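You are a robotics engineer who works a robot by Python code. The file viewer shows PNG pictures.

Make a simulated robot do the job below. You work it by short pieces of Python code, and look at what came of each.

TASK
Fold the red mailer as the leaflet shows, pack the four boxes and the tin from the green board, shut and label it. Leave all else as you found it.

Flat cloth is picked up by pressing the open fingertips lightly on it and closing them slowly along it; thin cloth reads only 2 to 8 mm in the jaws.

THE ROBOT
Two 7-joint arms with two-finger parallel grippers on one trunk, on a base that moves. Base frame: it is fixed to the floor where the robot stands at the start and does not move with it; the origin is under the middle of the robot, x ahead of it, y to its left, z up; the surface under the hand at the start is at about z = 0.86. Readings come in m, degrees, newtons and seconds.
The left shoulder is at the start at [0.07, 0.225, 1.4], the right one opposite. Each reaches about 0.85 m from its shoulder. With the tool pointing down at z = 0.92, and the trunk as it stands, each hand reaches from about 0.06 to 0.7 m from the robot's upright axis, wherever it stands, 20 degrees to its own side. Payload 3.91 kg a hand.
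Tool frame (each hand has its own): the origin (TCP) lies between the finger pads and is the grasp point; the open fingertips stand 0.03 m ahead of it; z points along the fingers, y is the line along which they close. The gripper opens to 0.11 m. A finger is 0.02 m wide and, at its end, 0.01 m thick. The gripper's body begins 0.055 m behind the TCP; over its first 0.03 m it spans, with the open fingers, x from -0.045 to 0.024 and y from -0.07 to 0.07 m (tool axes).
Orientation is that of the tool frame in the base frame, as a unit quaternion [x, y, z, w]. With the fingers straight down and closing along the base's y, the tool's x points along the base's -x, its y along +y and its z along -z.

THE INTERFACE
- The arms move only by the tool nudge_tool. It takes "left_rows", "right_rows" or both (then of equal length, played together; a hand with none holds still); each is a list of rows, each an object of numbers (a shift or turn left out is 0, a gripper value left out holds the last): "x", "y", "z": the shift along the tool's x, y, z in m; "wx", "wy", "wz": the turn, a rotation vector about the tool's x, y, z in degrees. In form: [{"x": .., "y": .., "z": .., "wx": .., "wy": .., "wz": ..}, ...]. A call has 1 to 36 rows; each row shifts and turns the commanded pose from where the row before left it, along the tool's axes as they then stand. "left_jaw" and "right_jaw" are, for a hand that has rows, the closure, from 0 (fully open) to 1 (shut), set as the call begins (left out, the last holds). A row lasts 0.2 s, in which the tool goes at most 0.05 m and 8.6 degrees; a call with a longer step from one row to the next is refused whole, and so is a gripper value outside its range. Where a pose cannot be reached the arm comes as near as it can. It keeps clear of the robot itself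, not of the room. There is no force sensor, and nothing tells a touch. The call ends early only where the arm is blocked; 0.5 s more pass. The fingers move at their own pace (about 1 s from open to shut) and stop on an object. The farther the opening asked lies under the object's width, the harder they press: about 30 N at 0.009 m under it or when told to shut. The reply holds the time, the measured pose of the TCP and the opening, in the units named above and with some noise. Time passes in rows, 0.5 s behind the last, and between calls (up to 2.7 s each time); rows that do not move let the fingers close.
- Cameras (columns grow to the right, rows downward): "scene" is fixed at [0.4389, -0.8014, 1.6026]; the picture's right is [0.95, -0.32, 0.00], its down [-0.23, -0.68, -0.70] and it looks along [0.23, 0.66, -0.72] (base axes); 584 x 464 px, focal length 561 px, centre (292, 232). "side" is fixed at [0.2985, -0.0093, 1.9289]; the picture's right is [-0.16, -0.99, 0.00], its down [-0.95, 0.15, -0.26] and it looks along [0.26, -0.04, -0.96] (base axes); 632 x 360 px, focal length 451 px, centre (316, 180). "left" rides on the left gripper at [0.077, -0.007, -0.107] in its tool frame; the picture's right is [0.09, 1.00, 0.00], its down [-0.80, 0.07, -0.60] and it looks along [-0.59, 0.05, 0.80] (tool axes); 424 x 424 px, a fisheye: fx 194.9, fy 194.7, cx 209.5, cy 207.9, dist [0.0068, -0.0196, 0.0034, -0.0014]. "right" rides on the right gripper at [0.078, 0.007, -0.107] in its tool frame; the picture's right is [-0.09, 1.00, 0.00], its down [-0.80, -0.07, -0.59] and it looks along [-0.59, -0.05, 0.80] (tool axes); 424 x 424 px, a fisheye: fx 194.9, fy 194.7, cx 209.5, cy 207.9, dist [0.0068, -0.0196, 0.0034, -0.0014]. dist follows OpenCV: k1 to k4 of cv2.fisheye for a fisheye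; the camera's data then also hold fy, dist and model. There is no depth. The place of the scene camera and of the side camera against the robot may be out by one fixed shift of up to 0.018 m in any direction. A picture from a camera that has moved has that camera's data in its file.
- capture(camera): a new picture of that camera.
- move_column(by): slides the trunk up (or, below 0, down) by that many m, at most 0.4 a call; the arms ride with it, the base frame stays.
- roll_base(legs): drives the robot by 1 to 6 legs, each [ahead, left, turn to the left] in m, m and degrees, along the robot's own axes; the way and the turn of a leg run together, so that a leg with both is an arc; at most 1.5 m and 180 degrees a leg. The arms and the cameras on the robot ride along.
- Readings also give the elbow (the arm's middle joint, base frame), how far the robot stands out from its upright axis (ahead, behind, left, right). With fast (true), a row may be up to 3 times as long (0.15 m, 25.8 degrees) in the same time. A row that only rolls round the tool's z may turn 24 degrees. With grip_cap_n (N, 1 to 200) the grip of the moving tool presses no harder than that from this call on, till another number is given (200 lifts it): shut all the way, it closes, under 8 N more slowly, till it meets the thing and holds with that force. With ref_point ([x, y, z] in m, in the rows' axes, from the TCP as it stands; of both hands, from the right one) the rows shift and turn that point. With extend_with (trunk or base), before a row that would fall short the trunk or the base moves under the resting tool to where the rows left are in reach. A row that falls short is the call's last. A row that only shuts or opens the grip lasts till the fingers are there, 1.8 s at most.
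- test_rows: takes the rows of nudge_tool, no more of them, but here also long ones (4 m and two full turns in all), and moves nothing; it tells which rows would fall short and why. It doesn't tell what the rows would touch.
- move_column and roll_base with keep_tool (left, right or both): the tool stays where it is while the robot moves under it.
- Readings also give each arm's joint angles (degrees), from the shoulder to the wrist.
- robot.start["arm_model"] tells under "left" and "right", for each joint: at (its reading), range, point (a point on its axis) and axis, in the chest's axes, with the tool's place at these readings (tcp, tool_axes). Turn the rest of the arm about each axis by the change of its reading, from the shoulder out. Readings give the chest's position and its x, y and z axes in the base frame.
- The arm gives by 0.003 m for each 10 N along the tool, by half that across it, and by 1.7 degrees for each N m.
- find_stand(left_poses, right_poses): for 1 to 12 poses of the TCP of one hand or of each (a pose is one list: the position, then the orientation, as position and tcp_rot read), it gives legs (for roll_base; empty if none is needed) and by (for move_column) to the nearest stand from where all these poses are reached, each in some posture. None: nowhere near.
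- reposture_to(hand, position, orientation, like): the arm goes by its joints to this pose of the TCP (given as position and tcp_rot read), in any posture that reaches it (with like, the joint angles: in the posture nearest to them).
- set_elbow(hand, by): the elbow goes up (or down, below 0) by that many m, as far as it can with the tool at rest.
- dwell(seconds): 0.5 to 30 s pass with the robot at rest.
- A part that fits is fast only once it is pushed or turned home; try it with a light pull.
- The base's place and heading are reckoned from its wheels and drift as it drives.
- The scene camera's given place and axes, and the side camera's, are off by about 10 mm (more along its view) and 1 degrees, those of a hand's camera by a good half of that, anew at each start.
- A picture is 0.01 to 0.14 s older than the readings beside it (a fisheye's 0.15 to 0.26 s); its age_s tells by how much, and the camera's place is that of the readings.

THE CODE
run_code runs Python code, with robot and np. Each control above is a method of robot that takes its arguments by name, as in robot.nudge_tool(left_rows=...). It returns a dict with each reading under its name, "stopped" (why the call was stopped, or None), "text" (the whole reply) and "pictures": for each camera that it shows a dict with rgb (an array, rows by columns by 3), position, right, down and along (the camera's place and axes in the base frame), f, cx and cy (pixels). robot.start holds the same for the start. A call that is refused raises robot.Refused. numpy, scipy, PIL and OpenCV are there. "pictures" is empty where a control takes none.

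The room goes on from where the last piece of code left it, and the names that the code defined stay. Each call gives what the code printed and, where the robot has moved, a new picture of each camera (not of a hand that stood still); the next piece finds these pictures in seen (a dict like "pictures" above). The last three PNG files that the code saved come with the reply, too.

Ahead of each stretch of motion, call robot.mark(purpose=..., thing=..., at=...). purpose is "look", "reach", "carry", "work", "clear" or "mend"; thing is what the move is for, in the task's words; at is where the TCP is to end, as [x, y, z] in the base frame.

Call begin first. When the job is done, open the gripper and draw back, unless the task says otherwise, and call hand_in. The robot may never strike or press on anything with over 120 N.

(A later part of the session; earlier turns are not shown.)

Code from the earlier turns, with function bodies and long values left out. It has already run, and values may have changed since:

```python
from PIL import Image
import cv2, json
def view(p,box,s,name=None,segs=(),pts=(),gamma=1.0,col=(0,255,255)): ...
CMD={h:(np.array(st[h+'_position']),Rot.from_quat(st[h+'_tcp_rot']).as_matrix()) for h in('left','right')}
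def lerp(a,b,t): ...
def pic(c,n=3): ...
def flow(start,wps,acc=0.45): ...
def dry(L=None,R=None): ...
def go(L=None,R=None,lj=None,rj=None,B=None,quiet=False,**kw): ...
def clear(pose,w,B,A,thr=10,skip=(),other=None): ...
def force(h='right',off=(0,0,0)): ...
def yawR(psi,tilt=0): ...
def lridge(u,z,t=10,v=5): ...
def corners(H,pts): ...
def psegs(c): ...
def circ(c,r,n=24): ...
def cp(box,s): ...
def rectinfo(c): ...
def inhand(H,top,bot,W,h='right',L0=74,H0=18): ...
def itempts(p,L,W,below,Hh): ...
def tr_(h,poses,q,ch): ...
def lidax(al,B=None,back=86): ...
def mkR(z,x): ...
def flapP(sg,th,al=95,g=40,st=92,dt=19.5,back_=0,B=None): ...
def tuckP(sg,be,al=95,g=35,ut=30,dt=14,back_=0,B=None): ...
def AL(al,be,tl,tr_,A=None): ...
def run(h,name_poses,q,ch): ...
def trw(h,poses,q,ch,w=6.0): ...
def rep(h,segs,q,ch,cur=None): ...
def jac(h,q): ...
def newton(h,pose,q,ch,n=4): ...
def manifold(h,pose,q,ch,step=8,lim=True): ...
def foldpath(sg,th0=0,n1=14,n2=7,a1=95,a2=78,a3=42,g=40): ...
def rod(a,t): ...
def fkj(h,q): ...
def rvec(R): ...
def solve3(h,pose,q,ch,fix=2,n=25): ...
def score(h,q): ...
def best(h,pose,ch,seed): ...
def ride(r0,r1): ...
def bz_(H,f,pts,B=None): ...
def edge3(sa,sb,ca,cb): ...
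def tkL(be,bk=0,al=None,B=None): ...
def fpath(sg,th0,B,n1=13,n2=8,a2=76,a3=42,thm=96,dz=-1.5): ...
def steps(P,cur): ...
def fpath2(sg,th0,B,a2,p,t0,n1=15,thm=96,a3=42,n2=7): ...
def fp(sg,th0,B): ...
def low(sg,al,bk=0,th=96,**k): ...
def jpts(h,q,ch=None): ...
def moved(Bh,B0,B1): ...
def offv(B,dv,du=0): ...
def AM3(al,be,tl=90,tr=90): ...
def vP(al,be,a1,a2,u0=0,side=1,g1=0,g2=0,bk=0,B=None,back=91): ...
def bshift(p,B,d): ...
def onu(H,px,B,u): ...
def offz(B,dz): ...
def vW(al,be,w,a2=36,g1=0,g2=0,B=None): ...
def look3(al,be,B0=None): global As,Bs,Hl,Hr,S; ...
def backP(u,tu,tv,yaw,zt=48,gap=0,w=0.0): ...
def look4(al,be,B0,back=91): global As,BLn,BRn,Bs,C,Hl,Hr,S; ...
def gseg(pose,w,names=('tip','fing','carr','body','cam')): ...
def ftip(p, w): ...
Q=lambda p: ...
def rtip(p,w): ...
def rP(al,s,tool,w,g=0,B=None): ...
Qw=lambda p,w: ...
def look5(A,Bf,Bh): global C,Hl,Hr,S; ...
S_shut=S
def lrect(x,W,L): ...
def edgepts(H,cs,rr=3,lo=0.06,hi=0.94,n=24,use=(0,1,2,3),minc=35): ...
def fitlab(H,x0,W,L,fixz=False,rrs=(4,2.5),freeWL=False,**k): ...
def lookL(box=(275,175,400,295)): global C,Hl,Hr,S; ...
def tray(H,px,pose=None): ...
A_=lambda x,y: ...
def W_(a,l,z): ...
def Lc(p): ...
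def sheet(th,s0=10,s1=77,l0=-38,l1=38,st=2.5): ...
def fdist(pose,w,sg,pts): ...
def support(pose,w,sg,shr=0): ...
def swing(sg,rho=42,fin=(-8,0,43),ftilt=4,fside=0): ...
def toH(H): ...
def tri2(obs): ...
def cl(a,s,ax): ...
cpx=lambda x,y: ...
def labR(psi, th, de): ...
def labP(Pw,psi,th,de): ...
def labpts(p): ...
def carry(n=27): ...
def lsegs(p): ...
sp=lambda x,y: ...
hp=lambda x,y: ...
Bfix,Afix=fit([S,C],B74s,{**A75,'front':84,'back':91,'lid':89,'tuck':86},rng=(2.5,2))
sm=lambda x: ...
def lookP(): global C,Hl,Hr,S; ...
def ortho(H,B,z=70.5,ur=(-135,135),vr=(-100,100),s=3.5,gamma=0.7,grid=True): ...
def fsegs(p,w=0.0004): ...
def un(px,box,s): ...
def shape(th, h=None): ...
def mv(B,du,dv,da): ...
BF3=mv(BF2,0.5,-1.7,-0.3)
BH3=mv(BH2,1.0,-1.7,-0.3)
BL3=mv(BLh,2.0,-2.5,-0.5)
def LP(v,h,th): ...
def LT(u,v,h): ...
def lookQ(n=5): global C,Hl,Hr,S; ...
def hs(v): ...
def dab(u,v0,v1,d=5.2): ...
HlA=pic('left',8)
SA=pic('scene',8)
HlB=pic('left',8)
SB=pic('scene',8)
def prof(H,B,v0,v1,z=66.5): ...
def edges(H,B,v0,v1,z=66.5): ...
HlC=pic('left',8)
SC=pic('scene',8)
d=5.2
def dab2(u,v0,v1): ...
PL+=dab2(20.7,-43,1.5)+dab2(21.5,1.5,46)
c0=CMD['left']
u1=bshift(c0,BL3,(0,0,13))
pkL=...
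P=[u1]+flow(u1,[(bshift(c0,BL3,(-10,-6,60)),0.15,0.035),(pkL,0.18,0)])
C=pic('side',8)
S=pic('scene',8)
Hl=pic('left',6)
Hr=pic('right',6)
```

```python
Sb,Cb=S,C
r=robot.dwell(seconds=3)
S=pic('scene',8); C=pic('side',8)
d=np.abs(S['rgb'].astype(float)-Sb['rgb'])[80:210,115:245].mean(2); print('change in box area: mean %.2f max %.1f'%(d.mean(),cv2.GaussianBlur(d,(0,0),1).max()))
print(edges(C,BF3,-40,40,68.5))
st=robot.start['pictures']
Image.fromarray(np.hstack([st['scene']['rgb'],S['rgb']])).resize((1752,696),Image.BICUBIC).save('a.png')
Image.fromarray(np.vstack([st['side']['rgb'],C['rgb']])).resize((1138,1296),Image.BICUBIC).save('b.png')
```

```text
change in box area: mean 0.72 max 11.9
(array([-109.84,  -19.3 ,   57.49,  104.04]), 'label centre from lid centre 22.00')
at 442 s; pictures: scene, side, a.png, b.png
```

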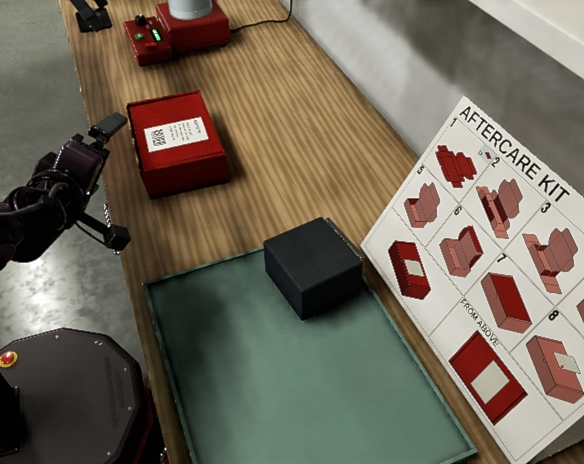

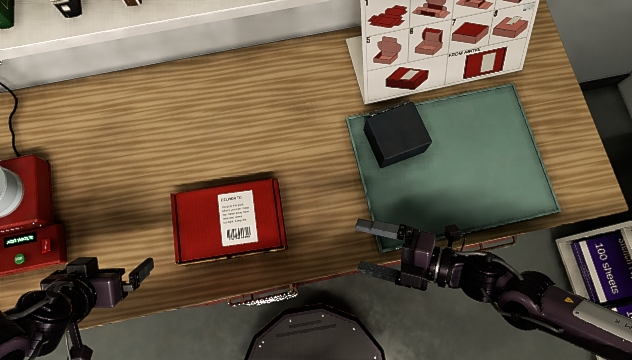

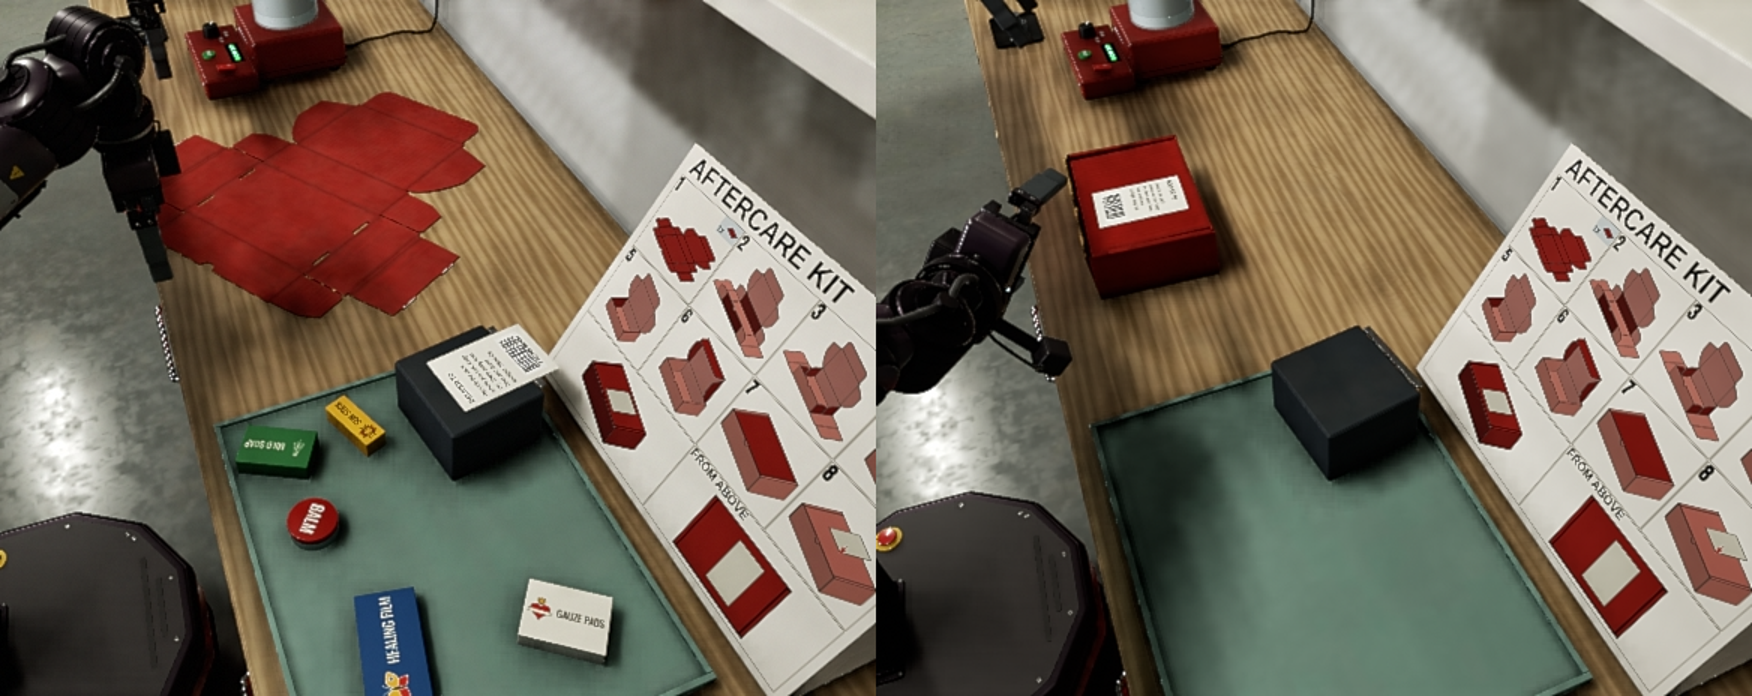

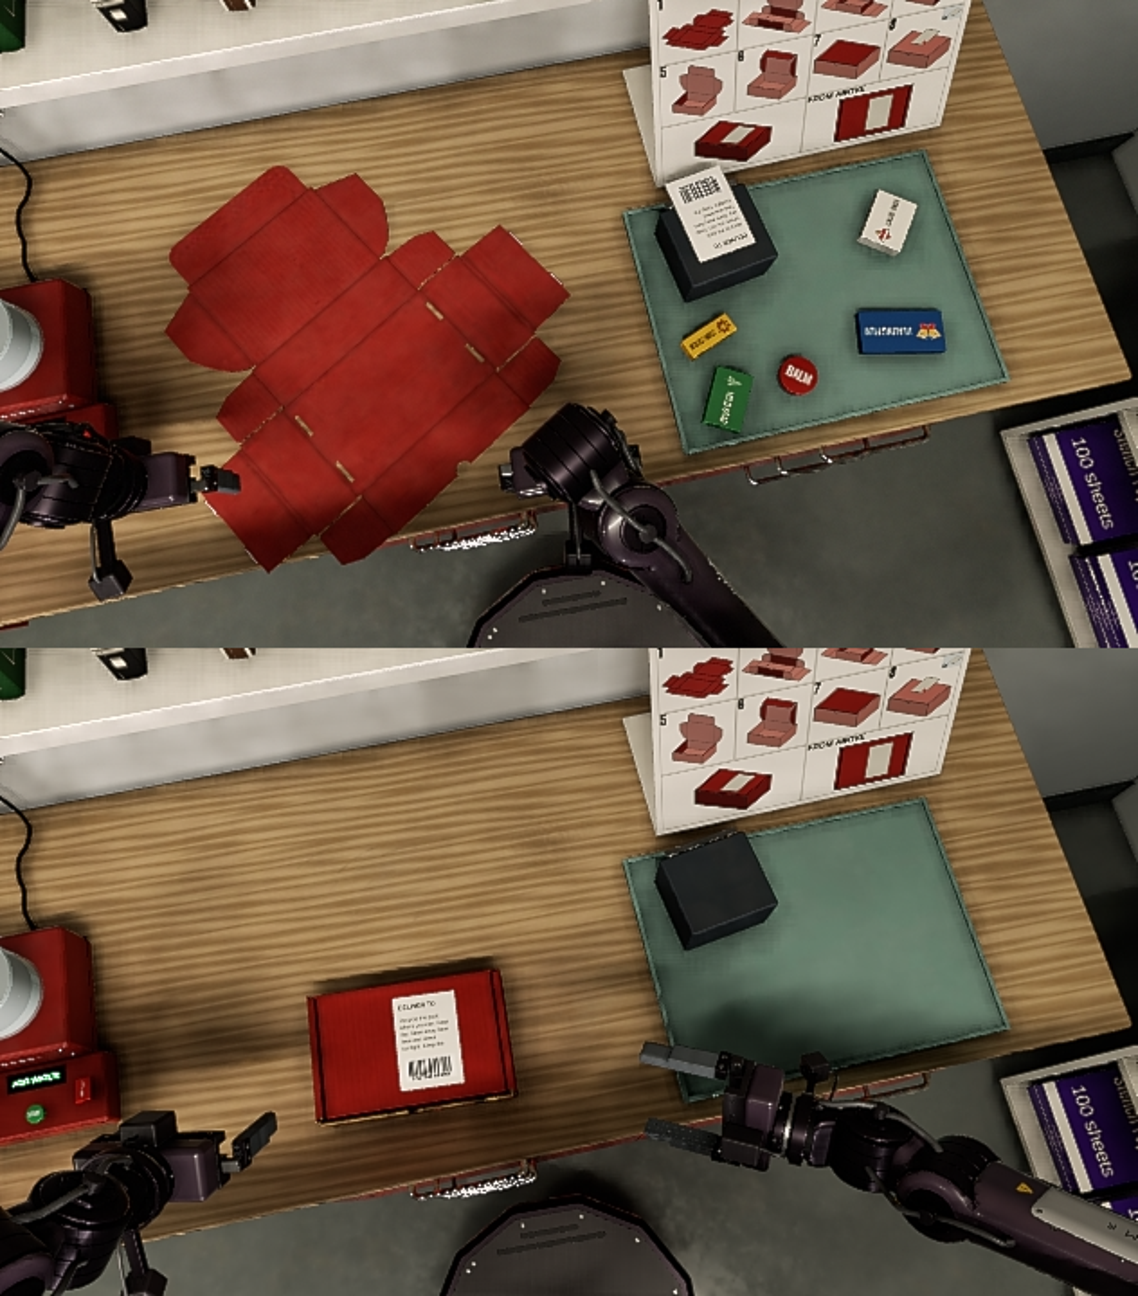

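Request:
hand_in()

```text
Handed in.
```

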